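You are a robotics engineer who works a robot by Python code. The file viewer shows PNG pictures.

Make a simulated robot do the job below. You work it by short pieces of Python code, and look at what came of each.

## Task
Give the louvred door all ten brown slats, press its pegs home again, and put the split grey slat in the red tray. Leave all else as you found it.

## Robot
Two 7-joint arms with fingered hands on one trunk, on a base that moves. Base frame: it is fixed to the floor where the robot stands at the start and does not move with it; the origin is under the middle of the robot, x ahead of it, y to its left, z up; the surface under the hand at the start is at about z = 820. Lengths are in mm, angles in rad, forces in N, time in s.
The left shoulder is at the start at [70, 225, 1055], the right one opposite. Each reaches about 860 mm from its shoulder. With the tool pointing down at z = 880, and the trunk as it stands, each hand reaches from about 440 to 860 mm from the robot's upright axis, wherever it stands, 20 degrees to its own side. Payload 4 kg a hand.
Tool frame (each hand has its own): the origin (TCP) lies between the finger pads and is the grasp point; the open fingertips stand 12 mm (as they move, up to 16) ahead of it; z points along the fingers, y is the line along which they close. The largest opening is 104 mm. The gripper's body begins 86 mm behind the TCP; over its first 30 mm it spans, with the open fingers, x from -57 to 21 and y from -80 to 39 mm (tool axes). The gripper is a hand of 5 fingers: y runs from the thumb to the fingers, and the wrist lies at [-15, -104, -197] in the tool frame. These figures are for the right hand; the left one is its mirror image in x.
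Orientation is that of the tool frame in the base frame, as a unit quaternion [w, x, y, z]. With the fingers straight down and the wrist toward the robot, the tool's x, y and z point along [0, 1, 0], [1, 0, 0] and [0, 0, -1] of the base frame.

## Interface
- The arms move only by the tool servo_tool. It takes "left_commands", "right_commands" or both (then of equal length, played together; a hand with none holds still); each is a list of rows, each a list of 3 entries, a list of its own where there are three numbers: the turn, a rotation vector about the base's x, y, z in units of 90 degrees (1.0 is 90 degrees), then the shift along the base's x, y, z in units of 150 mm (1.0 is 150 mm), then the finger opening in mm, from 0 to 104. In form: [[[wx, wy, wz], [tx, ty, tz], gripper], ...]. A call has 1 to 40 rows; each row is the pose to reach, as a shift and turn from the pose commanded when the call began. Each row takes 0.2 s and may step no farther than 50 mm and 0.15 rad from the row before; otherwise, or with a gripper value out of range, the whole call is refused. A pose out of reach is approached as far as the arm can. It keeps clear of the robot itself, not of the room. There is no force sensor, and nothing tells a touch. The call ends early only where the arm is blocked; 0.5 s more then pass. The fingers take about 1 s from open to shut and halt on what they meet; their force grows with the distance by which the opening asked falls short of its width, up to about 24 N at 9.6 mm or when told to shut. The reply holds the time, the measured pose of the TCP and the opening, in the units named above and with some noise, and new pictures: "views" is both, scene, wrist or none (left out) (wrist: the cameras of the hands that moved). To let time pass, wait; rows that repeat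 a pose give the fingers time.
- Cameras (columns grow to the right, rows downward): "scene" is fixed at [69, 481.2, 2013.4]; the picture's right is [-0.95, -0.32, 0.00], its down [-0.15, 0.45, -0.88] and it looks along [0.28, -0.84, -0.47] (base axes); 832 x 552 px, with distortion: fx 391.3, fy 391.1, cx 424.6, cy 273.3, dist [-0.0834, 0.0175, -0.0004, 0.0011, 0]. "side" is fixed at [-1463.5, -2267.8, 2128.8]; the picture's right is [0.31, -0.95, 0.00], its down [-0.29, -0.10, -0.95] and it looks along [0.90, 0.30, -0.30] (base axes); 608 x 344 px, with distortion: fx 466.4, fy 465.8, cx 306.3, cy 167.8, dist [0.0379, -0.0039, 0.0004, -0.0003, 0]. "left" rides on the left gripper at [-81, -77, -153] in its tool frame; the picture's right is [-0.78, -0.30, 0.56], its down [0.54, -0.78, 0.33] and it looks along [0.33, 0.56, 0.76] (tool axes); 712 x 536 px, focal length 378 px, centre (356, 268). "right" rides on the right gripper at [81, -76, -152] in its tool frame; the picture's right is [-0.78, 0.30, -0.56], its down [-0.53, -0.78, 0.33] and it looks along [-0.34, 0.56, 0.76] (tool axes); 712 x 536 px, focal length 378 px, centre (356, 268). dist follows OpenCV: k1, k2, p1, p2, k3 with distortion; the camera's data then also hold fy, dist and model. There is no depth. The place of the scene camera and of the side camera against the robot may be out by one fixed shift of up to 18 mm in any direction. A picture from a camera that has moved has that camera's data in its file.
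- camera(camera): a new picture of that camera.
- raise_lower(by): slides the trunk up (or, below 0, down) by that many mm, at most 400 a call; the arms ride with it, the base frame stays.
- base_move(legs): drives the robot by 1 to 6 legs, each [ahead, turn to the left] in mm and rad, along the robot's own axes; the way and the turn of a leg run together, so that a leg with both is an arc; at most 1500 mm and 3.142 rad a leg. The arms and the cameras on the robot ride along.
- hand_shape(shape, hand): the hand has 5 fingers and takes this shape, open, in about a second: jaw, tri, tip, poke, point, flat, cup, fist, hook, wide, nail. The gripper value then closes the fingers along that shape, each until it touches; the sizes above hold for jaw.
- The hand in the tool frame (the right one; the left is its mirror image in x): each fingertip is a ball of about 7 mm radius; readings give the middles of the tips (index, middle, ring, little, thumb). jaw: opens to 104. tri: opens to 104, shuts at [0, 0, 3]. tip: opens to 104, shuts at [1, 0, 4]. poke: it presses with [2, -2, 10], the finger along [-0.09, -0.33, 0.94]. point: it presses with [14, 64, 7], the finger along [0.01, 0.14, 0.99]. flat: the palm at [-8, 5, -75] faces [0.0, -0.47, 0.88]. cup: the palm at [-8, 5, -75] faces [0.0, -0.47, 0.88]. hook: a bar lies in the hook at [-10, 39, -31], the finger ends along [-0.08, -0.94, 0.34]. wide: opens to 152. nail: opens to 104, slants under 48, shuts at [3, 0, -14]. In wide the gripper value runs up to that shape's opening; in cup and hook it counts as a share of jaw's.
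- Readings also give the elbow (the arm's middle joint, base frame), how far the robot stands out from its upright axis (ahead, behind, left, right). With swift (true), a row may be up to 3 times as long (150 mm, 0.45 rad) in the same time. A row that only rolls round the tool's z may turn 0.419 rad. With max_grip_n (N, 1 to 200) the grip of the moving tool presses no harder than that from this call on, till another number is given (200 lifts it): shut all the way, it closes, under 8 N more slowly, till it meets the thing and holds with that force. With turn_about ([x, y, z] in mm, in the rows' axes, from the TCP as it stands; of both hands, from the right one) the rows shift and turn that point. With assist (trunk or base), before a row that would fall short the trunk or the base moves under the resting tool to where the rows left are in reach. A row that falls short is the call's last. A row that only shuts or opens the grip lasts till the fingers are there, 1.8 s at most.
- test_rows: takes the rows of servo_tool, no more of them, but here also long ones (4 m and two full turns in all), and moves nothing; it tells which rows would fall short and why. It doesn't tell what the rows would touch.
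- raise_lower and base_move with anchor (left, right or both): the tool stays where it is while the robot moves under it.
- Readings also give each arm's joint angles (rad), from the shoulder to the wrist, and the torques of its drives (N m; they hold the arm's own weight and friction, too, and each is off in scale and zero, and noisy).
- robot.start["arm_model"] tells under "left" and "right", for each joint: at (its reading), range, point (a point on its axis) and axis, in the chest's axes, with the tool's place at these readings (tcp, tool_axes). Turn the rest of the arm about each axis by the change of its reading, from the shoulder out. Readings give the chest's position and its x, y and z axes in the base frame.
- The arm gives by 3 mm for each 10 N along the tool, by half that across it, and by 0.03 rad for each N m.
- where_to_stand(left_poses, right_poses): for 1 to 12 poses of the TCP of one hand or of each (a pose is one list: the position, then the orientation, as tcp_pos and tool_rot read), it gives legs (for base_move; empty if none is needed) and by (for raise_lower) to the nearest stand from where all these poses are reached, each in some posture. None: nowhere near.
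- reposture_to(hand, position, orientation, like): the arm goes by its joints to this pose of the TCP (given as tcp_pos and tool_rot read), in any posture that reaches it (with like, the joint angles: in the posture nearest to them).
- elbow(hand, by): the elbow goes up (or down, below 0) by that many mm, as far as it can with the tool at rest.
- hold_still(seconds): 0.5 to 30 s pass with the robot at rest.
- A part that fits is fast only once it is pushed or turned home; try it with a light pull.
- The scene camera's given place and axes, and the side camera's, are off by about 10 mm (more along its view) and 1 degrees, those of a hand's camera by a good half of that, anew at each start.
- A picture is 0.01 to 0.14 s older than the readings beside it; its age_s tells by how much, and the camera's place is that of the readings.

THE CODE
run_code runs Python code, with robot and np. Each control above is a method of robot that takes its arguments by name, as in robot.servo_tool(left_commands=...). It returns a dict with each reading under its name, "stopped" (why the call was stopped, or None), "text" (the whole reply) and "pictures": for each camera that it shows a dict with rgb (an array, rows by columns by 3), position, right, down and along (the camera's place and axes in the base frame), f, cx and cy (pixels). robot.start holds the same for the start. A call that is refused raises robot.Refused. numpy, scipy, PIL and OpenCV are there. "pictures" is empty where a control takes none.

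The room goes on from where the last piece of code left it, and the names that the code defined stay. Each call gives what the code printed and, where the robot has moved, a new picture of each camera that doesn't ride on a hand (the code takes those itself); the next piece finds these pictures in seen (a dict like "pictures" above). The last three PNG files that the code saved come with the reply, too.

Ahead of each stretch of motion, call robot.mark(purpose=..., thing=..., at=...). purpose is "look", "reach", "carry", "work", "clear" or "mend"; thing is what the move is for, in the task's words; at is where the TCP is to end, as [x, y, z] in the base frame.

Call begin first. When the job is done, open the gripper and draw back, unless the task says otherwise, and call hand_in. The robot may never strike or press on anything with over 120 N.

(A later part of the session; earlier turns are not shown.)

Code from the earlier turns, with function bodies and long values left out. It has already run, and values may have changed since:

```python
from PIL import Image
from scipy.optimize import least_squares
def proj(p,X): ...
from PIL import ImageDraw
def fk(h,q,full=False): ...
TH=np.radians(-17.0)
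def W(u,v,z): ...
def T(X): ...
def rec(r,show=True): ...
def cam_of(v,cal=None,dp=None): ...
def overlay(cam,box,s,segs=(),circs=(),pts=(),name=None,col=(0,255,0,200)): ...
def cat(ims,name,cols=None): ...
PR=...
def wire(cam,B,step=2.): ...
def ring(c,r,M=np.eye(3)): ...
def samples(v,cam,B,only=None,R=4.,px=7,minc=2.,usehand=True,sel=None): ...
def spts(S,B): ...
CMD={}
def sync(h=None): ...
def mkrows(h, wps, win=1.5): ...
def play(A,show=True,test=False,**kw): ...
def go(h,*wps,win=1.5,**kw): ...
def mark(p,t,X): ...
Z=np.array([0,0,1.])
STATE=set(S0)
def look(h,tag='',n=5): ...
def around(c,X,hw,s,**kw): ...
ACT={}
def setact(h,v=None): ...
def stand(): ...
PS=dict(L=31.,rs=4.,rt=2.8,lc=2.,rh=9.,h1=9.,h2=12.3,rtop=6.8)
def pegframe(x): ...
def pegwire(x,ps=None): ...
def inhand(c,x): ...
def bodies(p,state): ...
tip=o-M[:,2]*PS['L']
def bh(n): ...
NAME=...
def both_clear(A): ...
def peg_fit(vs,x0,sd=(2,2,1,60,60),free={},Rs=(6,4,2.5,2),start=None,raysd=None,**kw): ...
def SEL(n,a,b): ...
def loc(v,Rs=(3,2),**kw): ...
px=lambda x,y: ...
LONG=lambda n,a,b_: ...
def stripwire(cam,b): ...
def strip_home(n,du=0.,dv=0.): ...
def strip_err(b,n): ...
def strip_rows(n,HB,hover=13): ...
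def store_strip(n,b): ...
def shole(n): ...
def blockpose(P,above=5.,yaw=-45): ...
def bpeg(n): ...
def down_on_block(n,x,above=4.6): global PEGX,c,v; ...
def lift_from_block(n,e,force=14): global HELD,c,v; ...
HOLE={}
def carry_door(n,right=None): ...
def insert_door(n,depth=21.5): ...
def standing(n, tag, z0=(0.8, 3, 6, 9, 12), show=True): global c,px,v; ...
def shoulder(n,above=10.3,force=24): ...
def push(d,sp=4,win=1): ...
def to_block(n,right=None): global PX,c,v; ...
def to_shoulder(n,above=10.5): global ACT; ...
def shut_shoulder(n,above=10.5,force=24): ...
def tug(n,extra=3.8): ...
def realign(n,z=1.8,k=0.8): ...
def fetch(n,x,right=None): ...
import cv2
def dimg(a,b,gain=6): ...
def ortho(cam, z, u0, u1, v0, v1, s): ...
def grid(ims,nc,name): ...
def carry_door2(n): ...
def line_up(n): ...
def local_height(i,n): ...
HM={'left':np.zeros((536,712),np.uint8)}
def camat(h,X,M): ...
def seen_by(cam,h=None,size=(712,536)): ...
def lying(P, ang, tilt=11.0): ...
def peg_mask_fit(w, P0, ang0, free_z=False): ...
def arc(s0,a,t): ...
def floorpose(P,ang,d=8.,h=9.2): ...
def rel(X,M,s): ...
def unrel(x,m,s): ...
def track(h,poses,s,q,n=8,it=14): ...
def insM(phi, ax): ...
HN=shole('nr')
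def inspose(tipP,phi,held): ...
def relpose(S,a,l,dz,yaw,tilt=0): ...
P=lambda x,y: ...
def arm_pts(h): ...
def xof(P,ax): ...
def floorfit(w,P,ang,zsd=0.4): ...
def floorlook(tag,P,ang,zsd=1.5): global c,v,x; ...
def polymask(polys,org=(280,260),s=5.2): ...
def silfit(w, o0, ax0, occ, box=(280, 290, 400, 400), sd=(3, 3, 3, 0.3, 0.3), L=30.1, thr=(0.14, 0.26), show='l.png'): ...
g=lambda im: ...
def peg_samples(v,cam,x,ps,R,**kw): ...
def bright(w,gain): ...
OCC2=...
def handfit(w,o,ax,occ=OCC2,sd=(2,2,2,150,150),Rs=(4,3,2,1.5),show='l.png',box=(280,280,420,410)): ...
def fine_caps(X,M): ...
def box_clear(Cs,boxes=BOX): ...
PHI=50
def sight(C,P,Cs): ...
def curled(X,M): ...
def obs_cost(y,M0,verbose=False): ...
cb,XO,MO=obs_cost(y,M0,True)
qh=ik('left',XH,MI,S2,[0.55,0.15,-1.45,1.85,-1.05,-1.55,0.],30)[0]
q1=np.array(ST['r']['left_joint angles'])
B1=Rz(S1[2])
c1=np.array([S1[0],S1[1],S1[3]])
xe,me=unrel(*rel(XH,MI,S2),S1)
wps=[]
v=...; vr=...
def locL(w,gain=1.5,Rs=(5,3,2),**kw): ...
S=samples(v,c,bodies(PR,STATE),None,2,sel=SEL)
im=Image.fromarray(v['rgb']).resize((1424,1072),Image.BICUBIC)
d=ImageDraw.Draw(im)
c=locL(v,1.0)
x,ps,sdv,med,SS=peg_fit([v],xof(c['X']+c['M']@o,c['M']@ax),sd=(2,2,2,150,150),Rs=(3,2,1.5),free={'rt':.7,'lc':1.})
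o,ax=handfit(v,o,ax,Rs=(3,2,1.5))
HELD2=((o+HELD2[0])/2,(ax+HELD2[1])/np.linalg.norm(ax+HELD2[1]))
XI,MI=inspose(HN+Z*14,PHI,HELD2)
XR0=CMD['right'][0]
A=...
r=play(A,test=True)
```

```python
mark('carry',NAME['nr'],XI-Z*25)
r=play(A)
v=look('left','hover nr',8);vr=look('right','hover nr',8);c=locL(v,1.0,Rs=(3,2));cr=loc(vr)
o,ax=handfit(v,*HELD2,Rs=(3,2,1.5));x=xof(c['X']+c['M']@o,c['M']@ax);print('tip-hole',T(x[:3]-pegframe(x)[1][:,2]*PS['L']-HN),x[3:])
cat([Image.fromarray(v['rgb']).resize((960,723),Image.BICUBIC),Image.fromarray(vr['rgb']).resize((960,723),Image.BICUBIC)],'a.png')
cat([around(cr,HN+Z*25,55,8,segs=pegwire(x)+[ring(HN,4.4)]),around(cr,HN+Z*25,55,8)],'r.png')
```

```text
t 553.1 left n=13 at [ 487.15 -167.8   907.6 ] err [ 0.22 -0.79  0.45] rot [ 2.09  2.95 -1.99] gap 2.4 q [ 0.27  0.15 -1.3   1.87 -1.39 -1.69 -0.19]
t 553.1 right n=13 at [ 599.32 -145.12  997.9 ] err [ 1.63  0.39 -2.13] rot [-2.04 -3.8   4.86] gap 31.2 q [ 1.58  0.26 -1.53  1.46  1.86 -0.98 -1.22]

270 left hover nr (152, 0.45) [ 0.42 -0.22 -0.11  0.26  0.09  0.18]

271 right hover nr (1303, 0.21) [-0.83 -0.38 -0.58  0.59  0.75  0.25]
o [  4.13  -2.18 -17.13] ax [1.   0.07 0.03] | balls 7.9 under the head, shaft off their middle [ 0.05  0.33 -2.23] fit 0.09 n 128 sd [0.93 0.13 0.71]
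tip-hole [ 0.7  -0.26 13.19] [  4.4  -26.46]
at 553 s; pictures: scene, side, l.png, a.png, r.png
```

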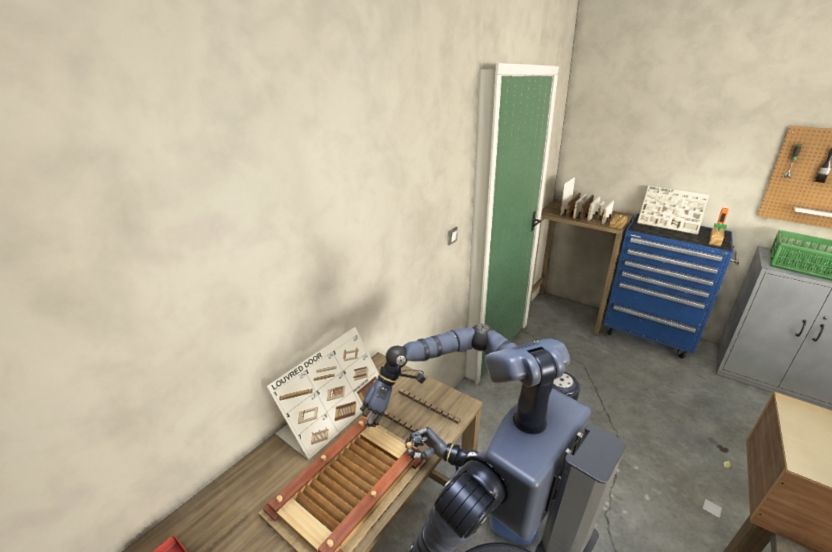

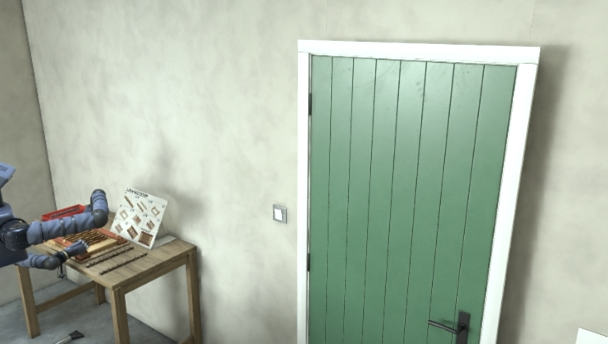

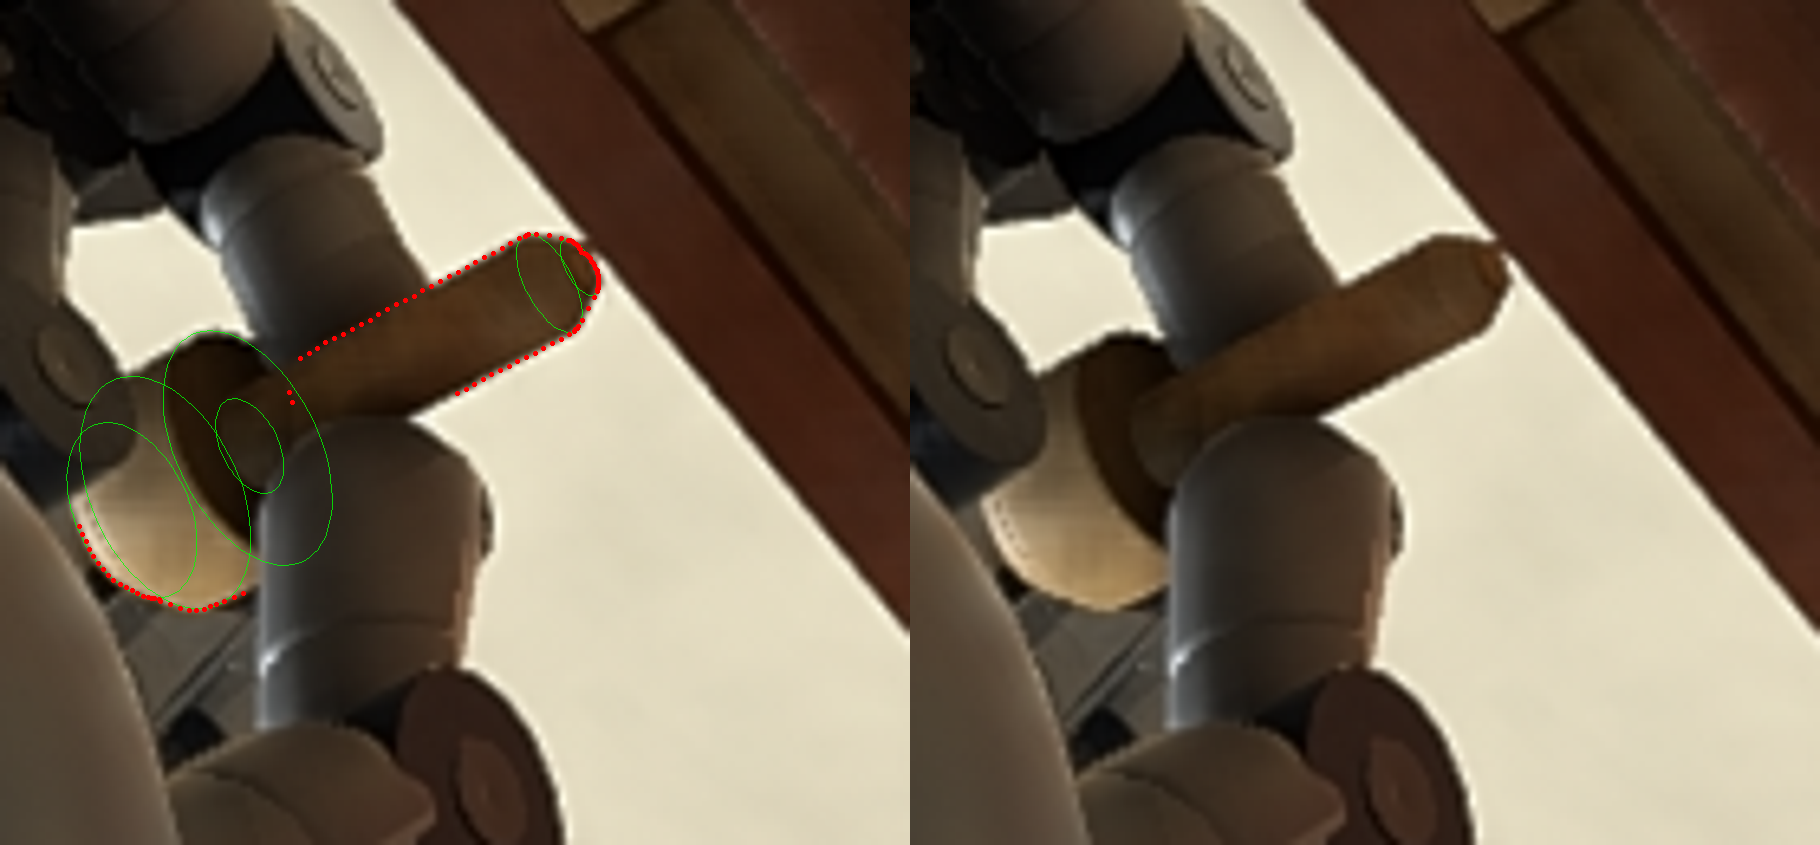

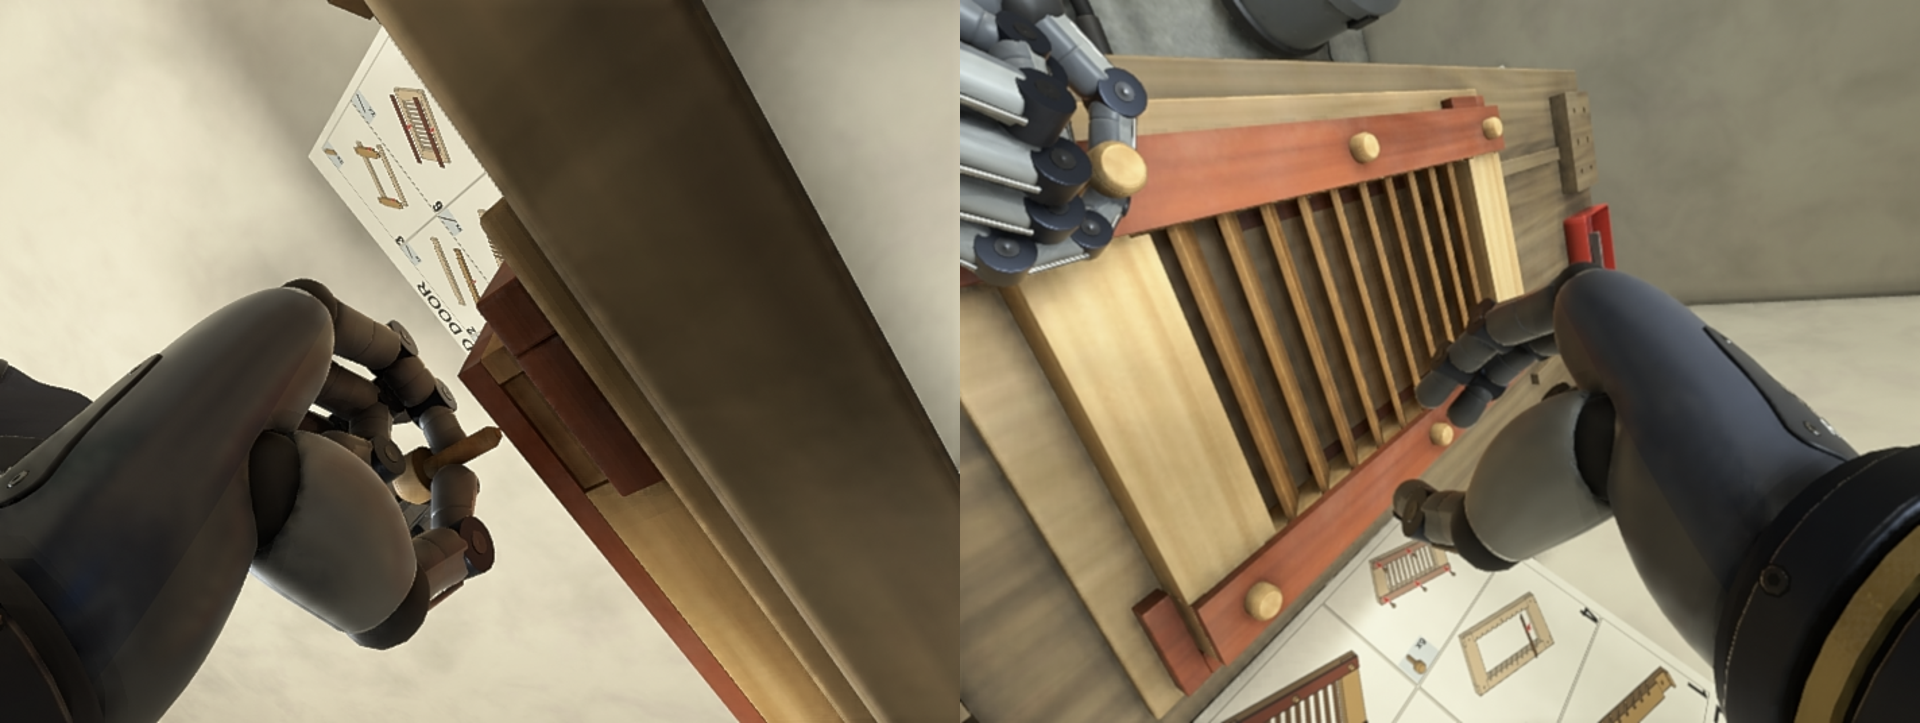

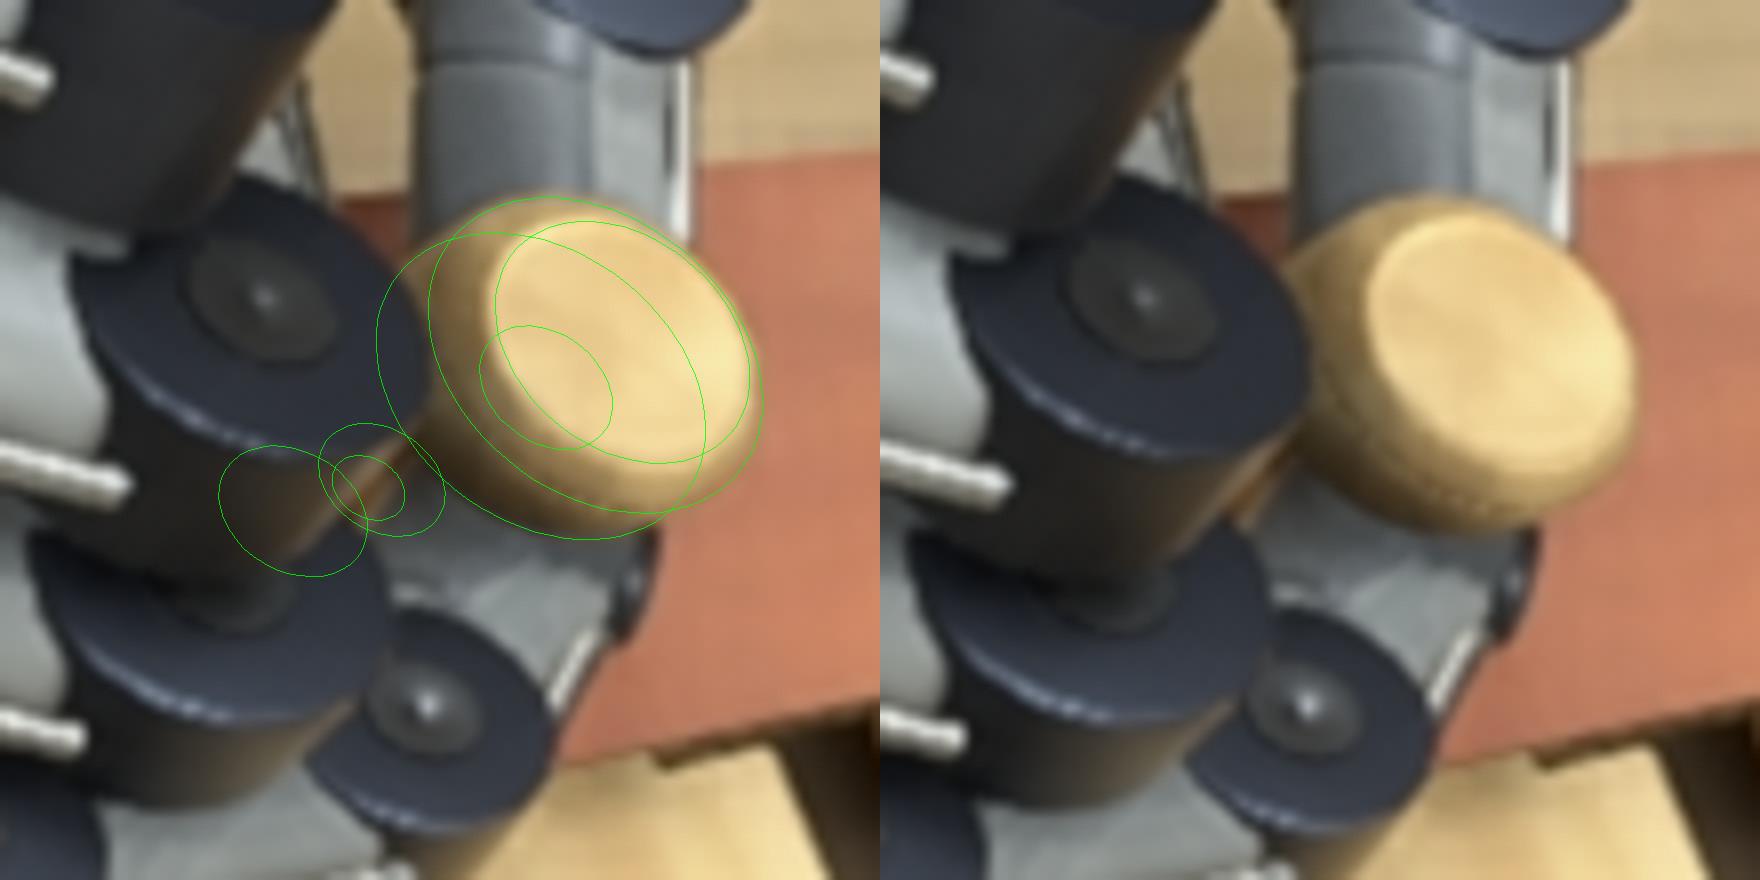

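```python
HN=HOLE['nr'];print(T(HN-shole('nr')))
def two_view(tag,show=True):
    global v,vr,c,cr,px,HELD2,tip
    v=look('left',tag,8);vr=look('right',tag,8)
    c=locL(v,1.0,Rs=(3,2,1.5),only=lambda b:b in('stripn','stilen'));cr=loc(vr)
    return two_fit(show)
def two_fit(show=True):
    global px,HELD2,tip
    v['occ']=OCC2|(cv2.dilate(((v['lab'][...,1]>9)&(v['lab'][...,0]<30)&(v['lab'][...,2]<14)).astype(np.uint8),np.ones((3,3),np.uint8))>0)
    x0=xof(c['X']+c['M']@HELD2[0],c['M']@HELD2[1]);o,M=pegframe(x0);q=proj(cr,o+M[:,2]*9);yy,xx=np.mgrid[:536,:712]+.5;qs_=proj(cr,o-M[:,2]*20)-q;qs_/=np.linalg.norm(qs_)
    dx,dy=xx-q[0],yy-q[1];rr=np.hypot(dx,dy);vr['occ']=(rr>30)|((rr>15)&((dx*qs_[0]+dy*qs_[1])/np.maximum(rr,1)>0.55))
    px,ps,sdv,med,SS=peg_fit([v,vr],x0,sd=(2,2,2,60,60),Rs=(3,2,1.5));o,M=pegframe(px);tip=o-M[:,2]*PS['L'];HELD2=inhand(c,px);setact('left',v)
    print('tip-hole',T(tip-HN),'lean',px[3:],'fit %.2f'%med,[len(S[5]) for S in SS],'held',HELD2[0],np.round(HELD2[1],3),'err',T(ACT['left'][0]))
    if show: cat([overlay(c,(280,270,430,410),6,pegwire(px)+wire(c,{'s':bodies(PR,STATE)['stripn']})),around(cr,o,52,8,segs=pegwire(px)[:3]+[ring(HN,4.4)])],'l.png')
c=locL(v,1.0,Rs=(3,2,1.5),only=lambda b:b in('stripn','stilen'));two_fit()
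```

```text
[ 0.05 -0.36  0.  ]

270 left hover nr (113, 0.44) [ 0.33 -0.06 -0.21  0.32 -0.12  0.17]
tip-hole [ 0.16  0.15 12.94] lean [ 11.7  -20.31] fit 0.14 [125, 72] held [  4.    -2.13 -17.39] [1.   0.09 0.03] err [ 0.45 -0.11 -0.47]
at 553 s; pictures: l.png
```

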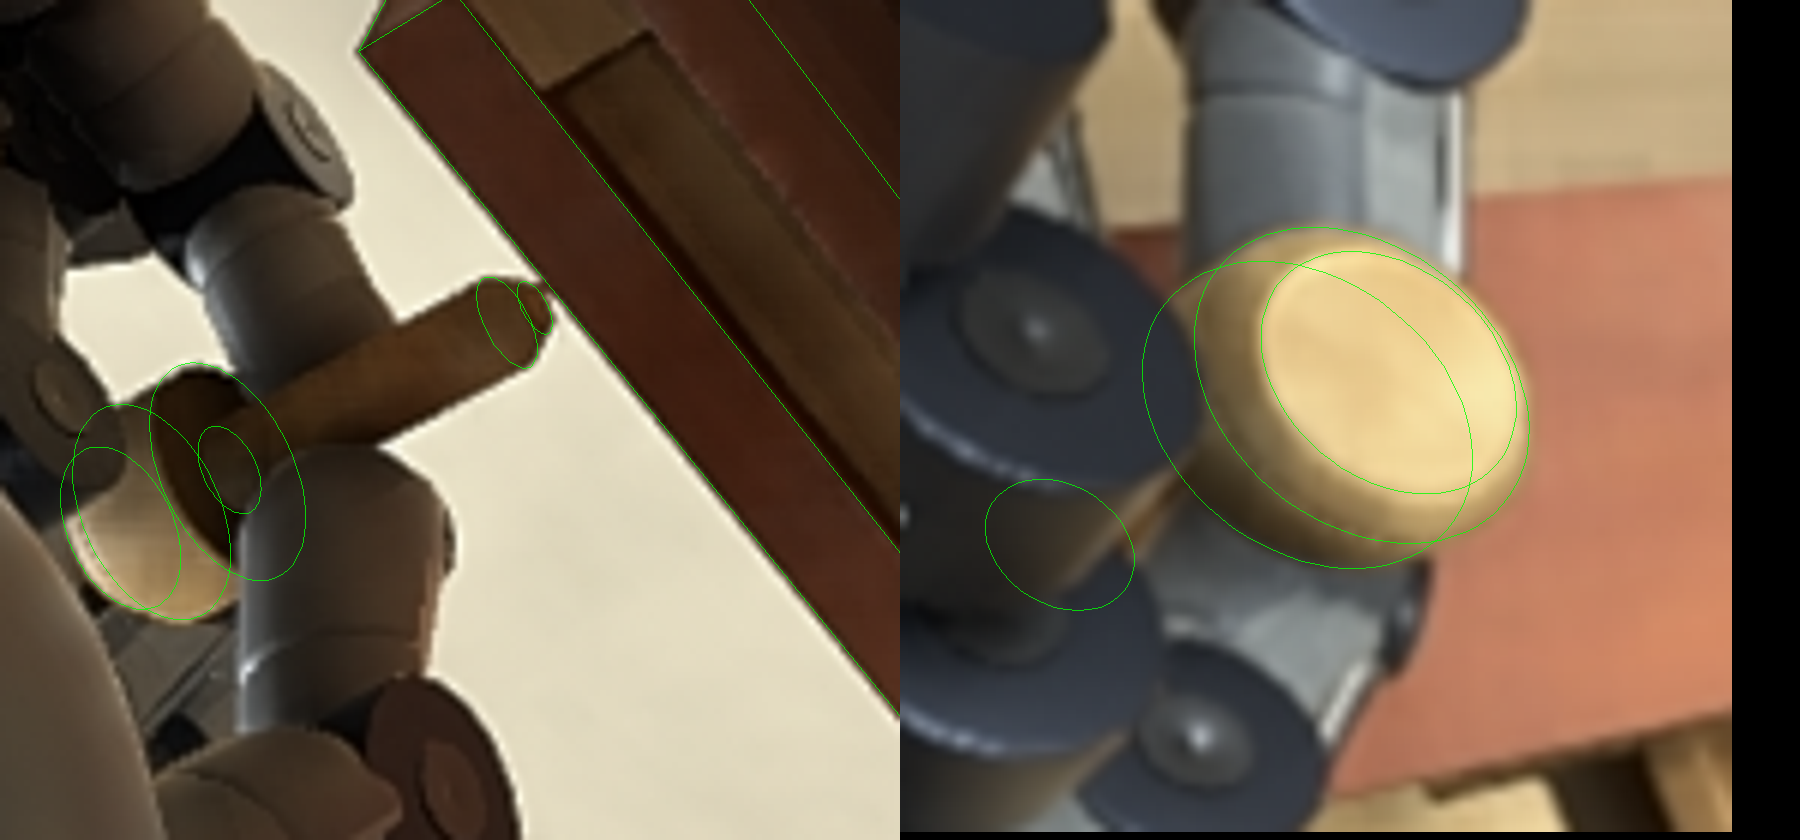

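```python
d=HN+Z*2-tip
r=go('left',(CMD['left'][0]+d,None,0,4),win=1)
two_view('near nr')
```

```text
t 554.4 left n=4 at [ 487.72 -166.58  896.4 ] err [0.95 0.58 0.19] rot [ 2.09  2.95 -1.99] gap 2.4 q [ 0.26  0.16 -1.31  1.84 -1.39 -1.69 -0.16]

272 left near nr (94, 0.36) [-0.28 -0.16  0.77  0.36  0.07  0.18]

273 right near nr (1306, 0.21) [-0.74 -0.29 -0.51  0.5   0.34  1.32]
tip-hole [-0.06  1.04  3.54] lean [59.87 -5.17] fit 0.26 [44, 74] held [  5.04  -1.58 -17.97] [0.99 0.13 0.02] err [ 1.29  0.49 -0.03]
at 554 s; pictures: scene, side, l.png
```

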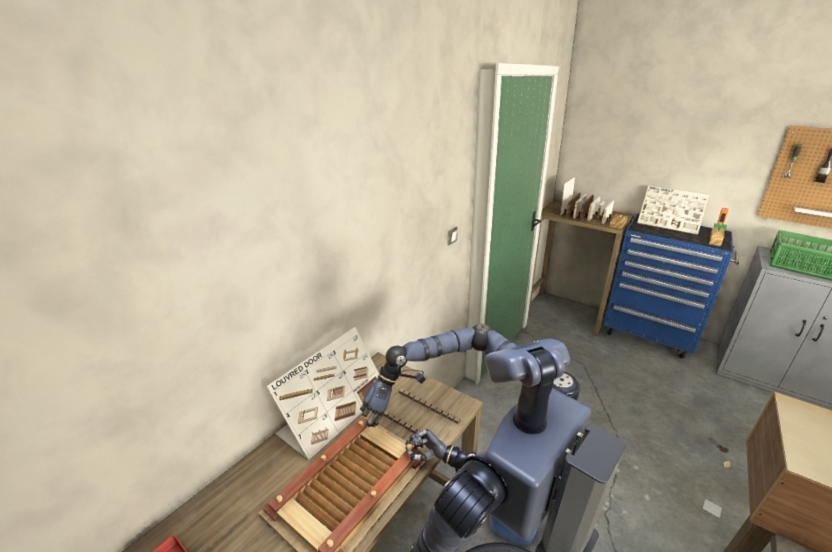

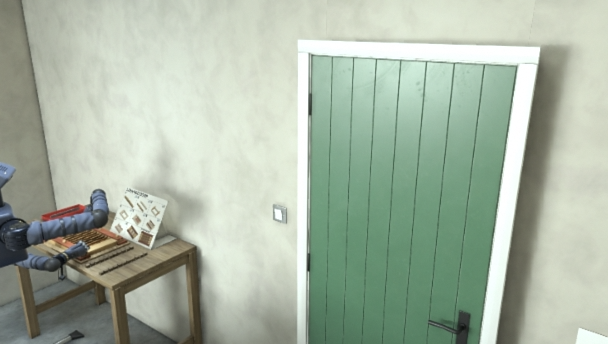

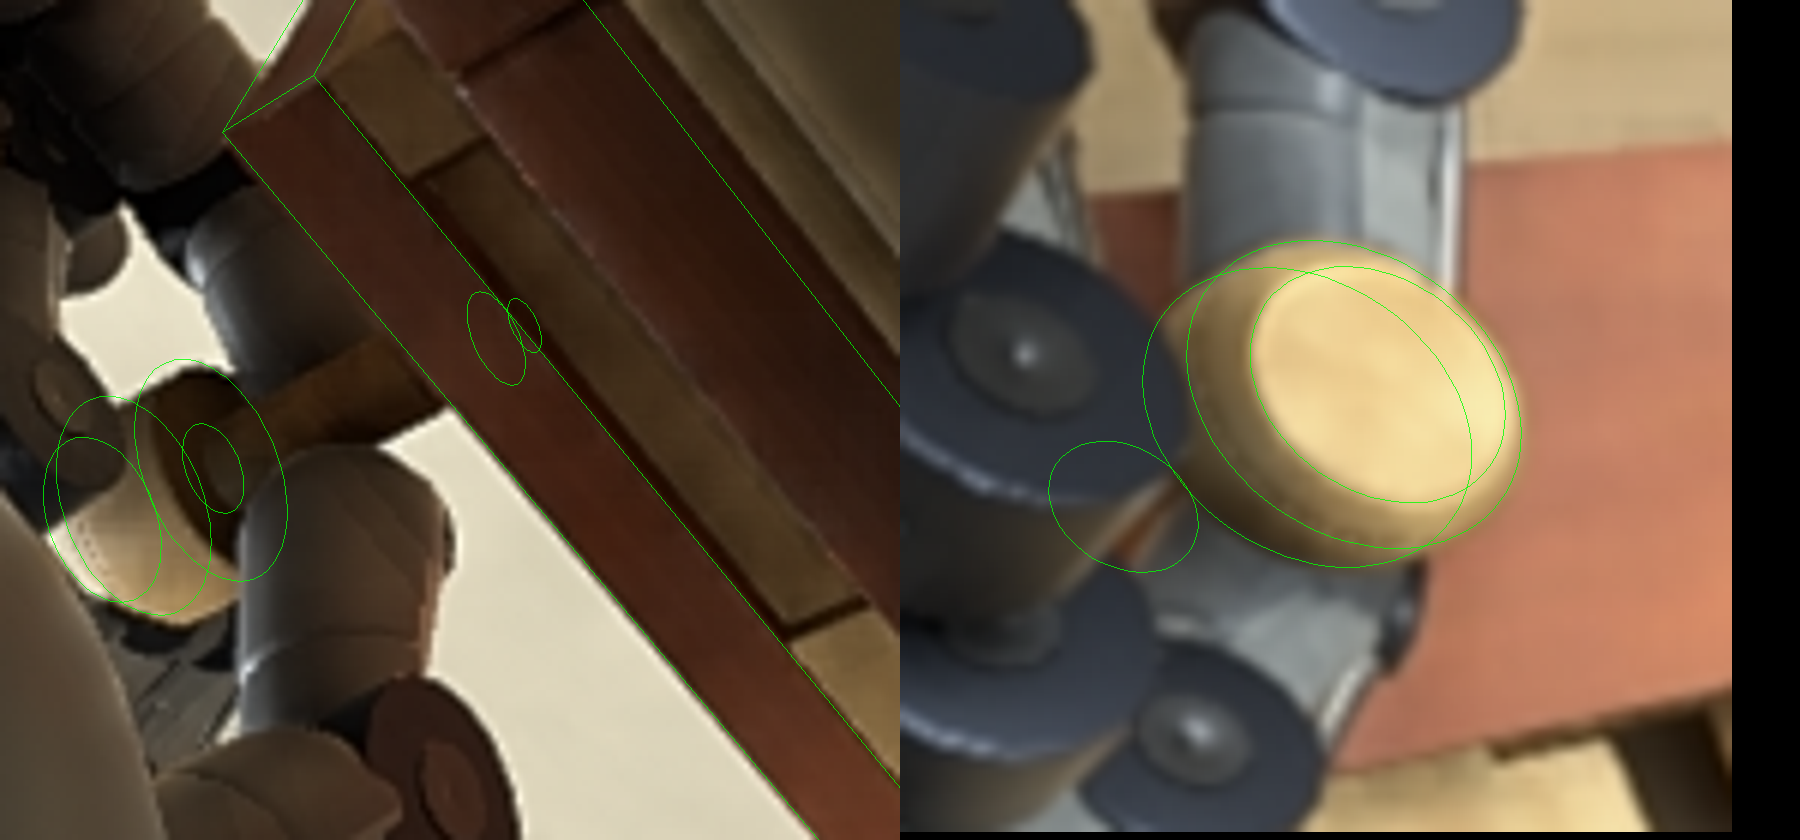

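```python
HELD2=(np.array([4.0,-2.13,-17.39]),np.array([1.,.085,.03])/np.linalg.norm([1.,.085,.03]))
def head_check(show=True):
    global px,tip
    x0=xof(c['X']+c['M']@HELD2[0],c['M']@HELD2[1]);o,M=pegframe(x0);print('left only: tip-hole',T(o-M[:,2]*PS['L']-HN),x0[3:])
    q=proj(cr,o+M[:,2]*9);yy,xx=np.mgrid[:536,:712]+.5;qs_=proj(cr,o-M[:,2]*20)-q;qs_/=np.linalg.norm(qs_)
    dx,dy=xx-q[0],yy-q[1];rr=np.hypot(dx,dy);vr['occ']=(rr>30)|((rr>15)&((dx*qs_[0]+dy*qs_[1])/np.maximum(rr,1)>0.55))
    px,ps,sdv,med,SS=peg_fit([vr],x0,sd=(1,1,.1,1,1),Rs=(3,2,1.5),shaft=False);o,M=pegframe(px);tip=o-M[:,2]*PS['L'];print('with right: tip-hole',T(tip-HN),'fit %.2f'%med);setact('left',v);print('err',T(ACT['left'][0]))
    if show: cat([overlay(c,(270,270,420,410),6,pegwire(x0)+wire(c,{'s':bodies(PR,STATE)['stripn']})),around(cr,o,52,8,segs=pegwire(px)[:3]+[ring(HN,4.4)])],'l.png')
head_check()
```

```text
left only: tip-hole [0.89 0.66 2.46] [ 13.68 -22.3 ]
with right: tip-hole [ 0.97 -0.01  2.46] fit 0.22
err [ 1.29  0.49 -0.03]
at 554 s; pictures: l.png
```

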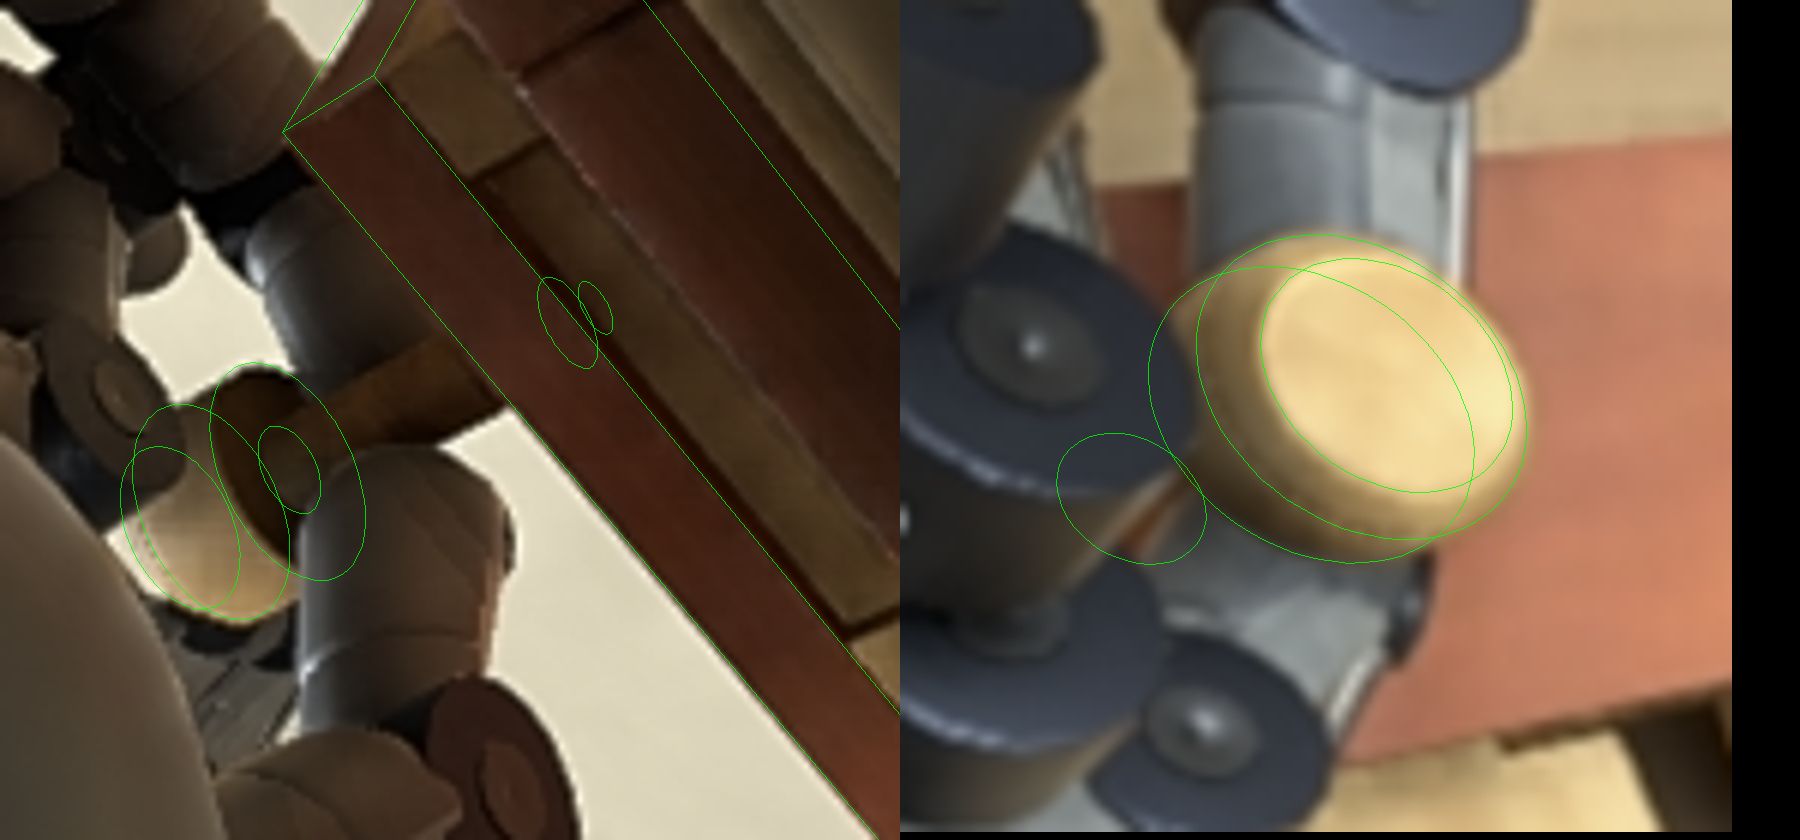

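```python
X0=CMD['left'][0];X1=X0+W(-0.8,-0.25,-1.2)
r=go('left',(X1,None,0,1.5),(X1-Z*11,None,0,3),win=1);print(r['left_fingertips'],r['left_joint torques'])
v=look('left','in nr',8);vr=look('right','in nr',8);c=locL(v,1.0,Rs=(3,2,1.5),only=lambda b:b in('stripn','stilen'));cr=loc(vr);head_check()
```

```text
t 556.2 left n=6 at [ 484.94 -166.07  883.4 ] err [-1.02  1.34 -0.61] rot [ 2.09  2.95 -1.99] gap 0.0 q [ 0.25  0.16 -1.31  1.81 -1.4  -1.69 -0.12]
[[-3.7, 4.2, -13.9], [7.7, -1.8, -57.7], [24.5, -4.5, -64.4], [37.4, -6.3, -69.2], [-3.1, -11.2, -15.9]] [5.23, -6.12, 2.0, 6.26, -1.4, 0.06, 0.05]

274 left in nr (64, 0.41) [ 0.14 -0.04 -0.12 -0.02  0.   -0.03]

275 right in nr (1304, 0.23) [-0.39 -0.27 -0.55  1.54  0.73  2.35]
left only: tip-hole [ -1.46   1.39 -10.2 ] [ 13.6  -22.81]
with right: tip-hole [ -2.21  -0.21 -10.21] fit 0.48
err [-0.27  1.46 -0.48]
at 556 s; pictures: scene, side, l.png
```

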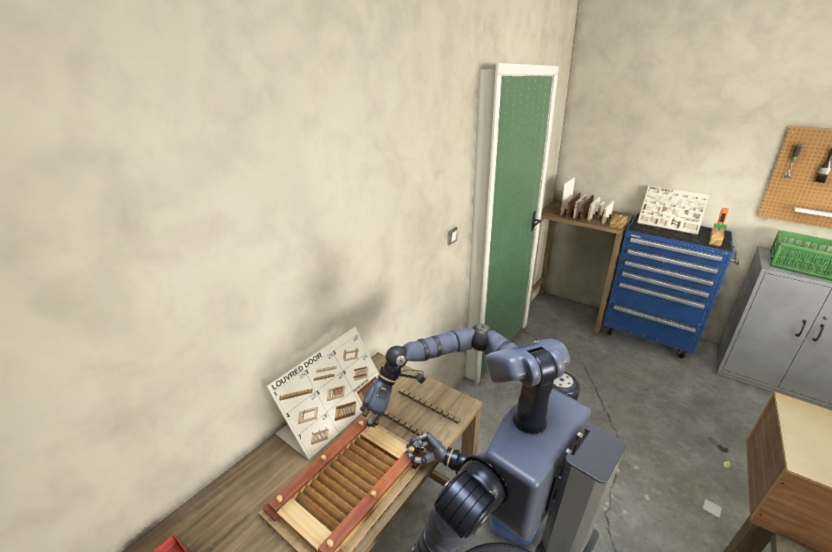

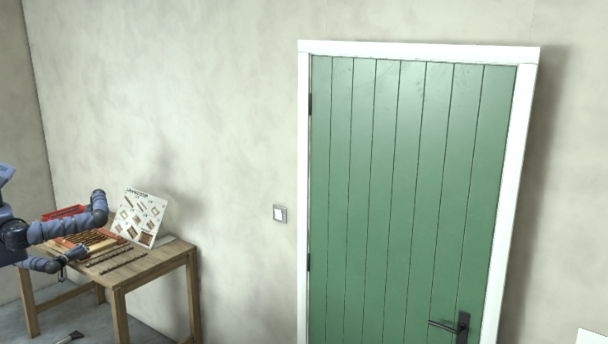

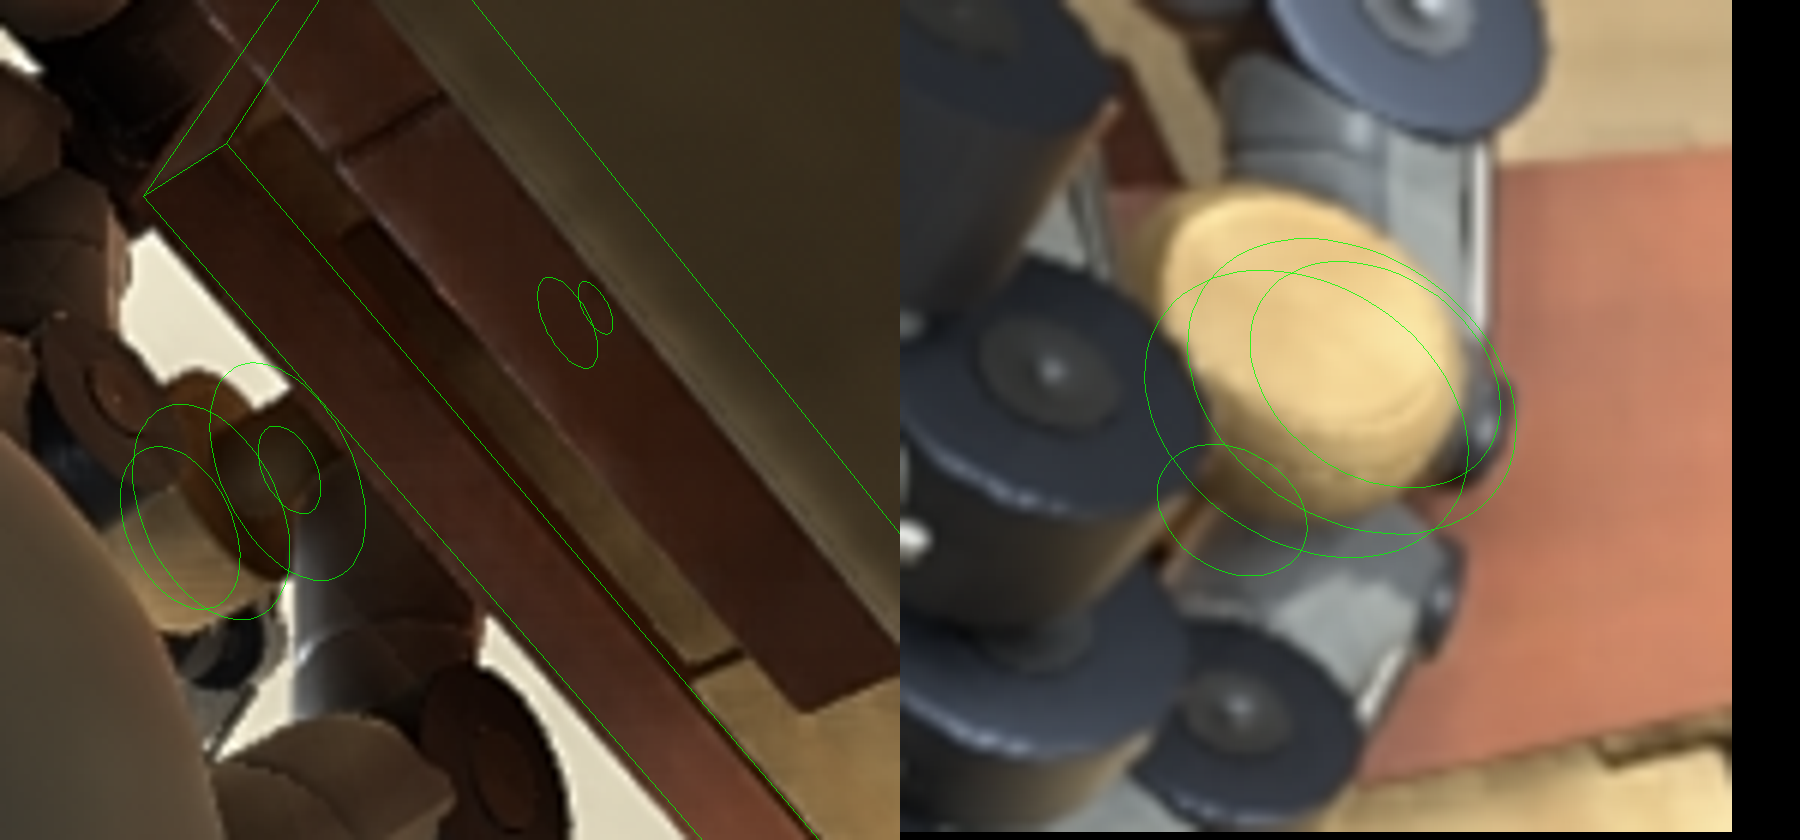

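```python
o_=pegframe(px)[0];cq=proj(cr,o_).round()
cat([overlay(c,(270,300,370,400),9).point(lambda p:int(255*(p/255)**.55)),overlay(cr,(int(cq[0])-50,int(cq[1])-50,int(cq[0])+50,int(cq[1])+50),9)],'a.png');print(cq)
```

```text
[ 89. 132.]
at 556 s; pictures: a.png
```

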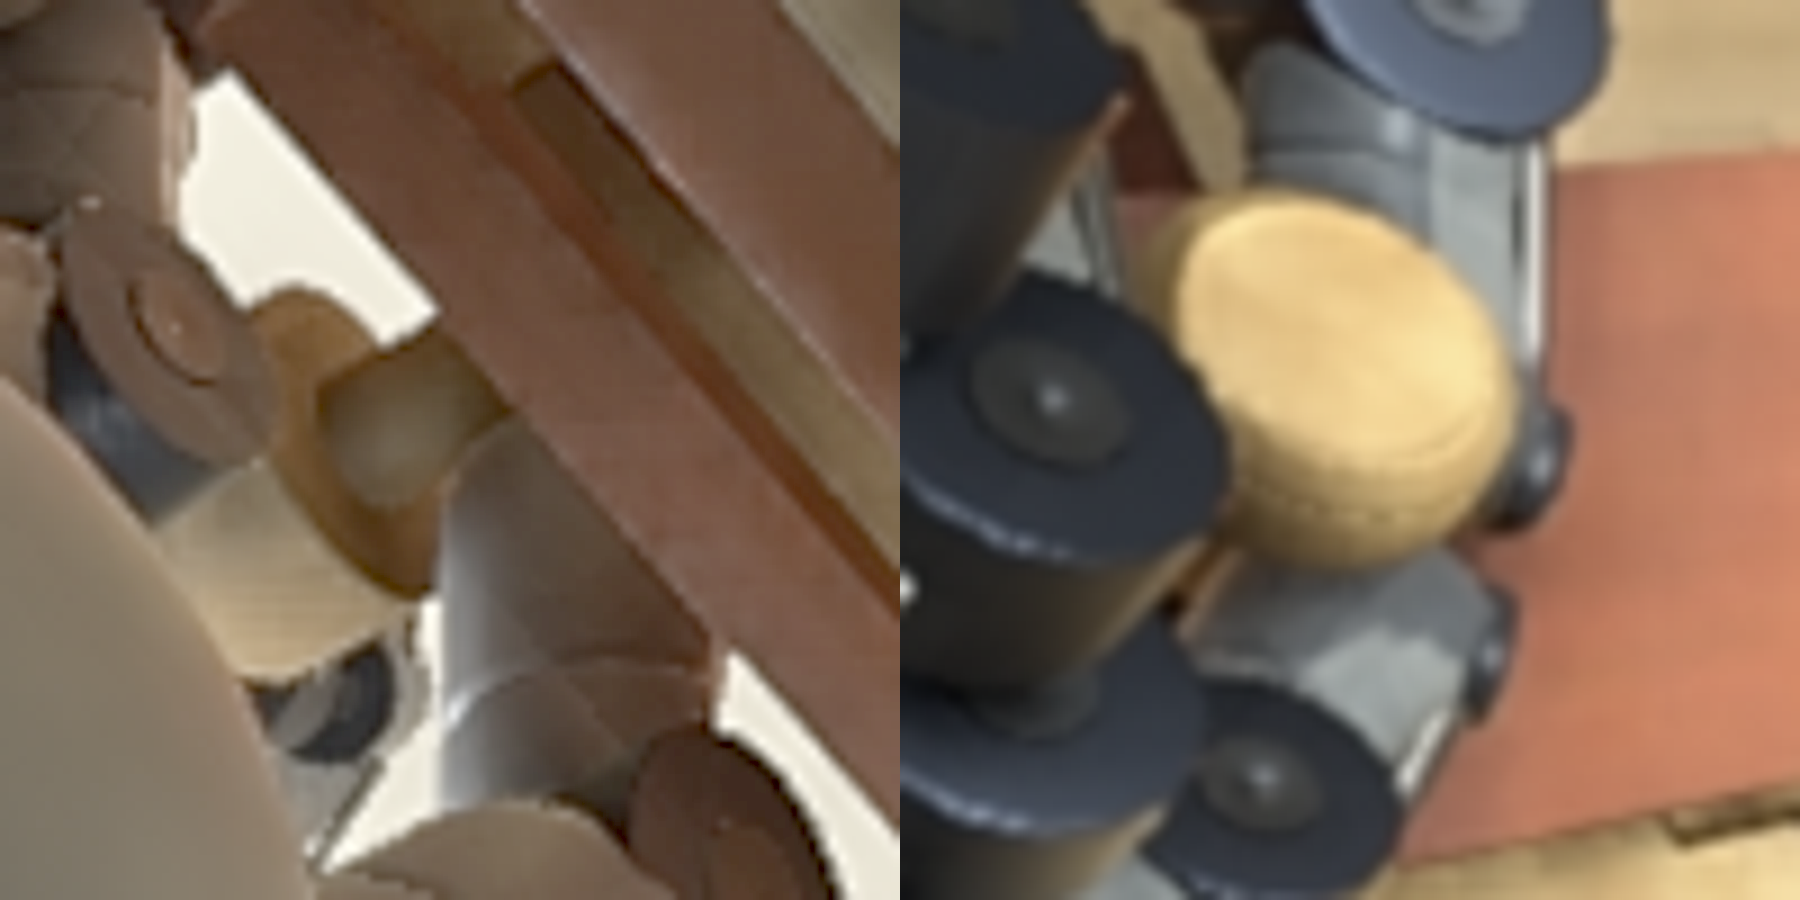

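```python
def ringpts(x,h,r_,n=180):
    o,M=pegframe(x);t=np.linspace(0,2*np.pi,n);return o+np.c_[r_*np.cos(t),r_*np.sin(t),np.full(n,h)]@M.T
def d2poly(P,Q):
    a,b=Q[:-1],Q[1:];e=b-a;t=np.clip(((P[:,None]-a)*e).sum(-1)/np.maximum((e*e).sum(-1),1e-9),0,1);w=P[:,None]-a-t[...,None]*e;dd=np.linalg.norm(w,axis=-1);j=dd.argmin(1);i=np.arange(len(P))
    return dd[i,j]*np.sign(e[j,0]*w[i,j,1]-e[j,1]*w[i,j,0])
def hull(cam,pts): q=proj(cam,pts);h=q[cv2.convexHull(q.astype(np.float32),returnPoints=False)[:,0]];return np.vstack([h,h[:1]])
Lp_=lambda P:np.array(P)/9+[270,300];Rp_=lambda P:np.array(P)/9+[39,82]
obs=[(c,'under',Lp_([(298,285),(340,303),(372,335),(268,460),(300,520),(350,570),(410,598)])),(c,'head',Lp_([(262,296),(400,607),(330,645),(270,676)])),(c,'shaft',Lp_([(345,372),(385,346),(436,316)])),
     (cr,'top',Rp_([(283,300),(300,228),(370,205),(470,225),(545,290),(585,370),(560,435),(480,460),(400,445),(320,385)])),(cr,'head',Rp_([(615,400),(590,480),(540,540),(450,570),(360,555),(250,240),(290,200),(360,186),(450,200)]))]
def ores(x):
    o=[]
    for cam,k,P in obs:
        Q={'under':lambda:proj(cam,ringpts(x,0,9)),'top':lambda:proj(cam,ringpts(x,11.6,6.8)),'head':lambda:hull(cam,np.vstack([ringpts(x,0,9),ringpts(x,8.1,9),ringpts(x,11.6,6.8)])),'shaft':lambda:hull(cam,np.vstack([ringpts(x,0,3.62),ringpts(x,-27,3.62)]))}[k]()
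        o.append(d2poly(P,Q))
    return np.concatenate(o)
s=least_squares(ores,px+np.r_[W(-2,-2,0),0,0],x_scale=[1,1,1,30,30],diff_step=None,loss='soft_l1',f_scale=.5);x=s.x;o,M=pegframe(x)
print('underside-hole',T(o-HN),'axis',T(M[:,2]*1000),'tip-hole',T(o-M[:,2]*PS['L']-HN),'rms',np.sqrt(np.mean(s.fun**2)),inhand(c,x))
cat([overlay(c,(270,300,370,400),9,pegwire(x)).point(lambda p:int(255*(p/255)**.55)),overlay(cr,(39,82,139,182),9,pegwire(x)+[ring(HN,4.4)])],'a.png')
```

```text
underside-hole [-5.07 -2.63 21.51] axis [-158.27 -138.43  977.64] tip-hole [-0.35  1.5  -7.63] rms 0.6346130677483822 (array([  6.18,  -2.08, -21.88]), array([ 0.99,  0.05, -0.15]))
at 556 s; pictures: a.png
```

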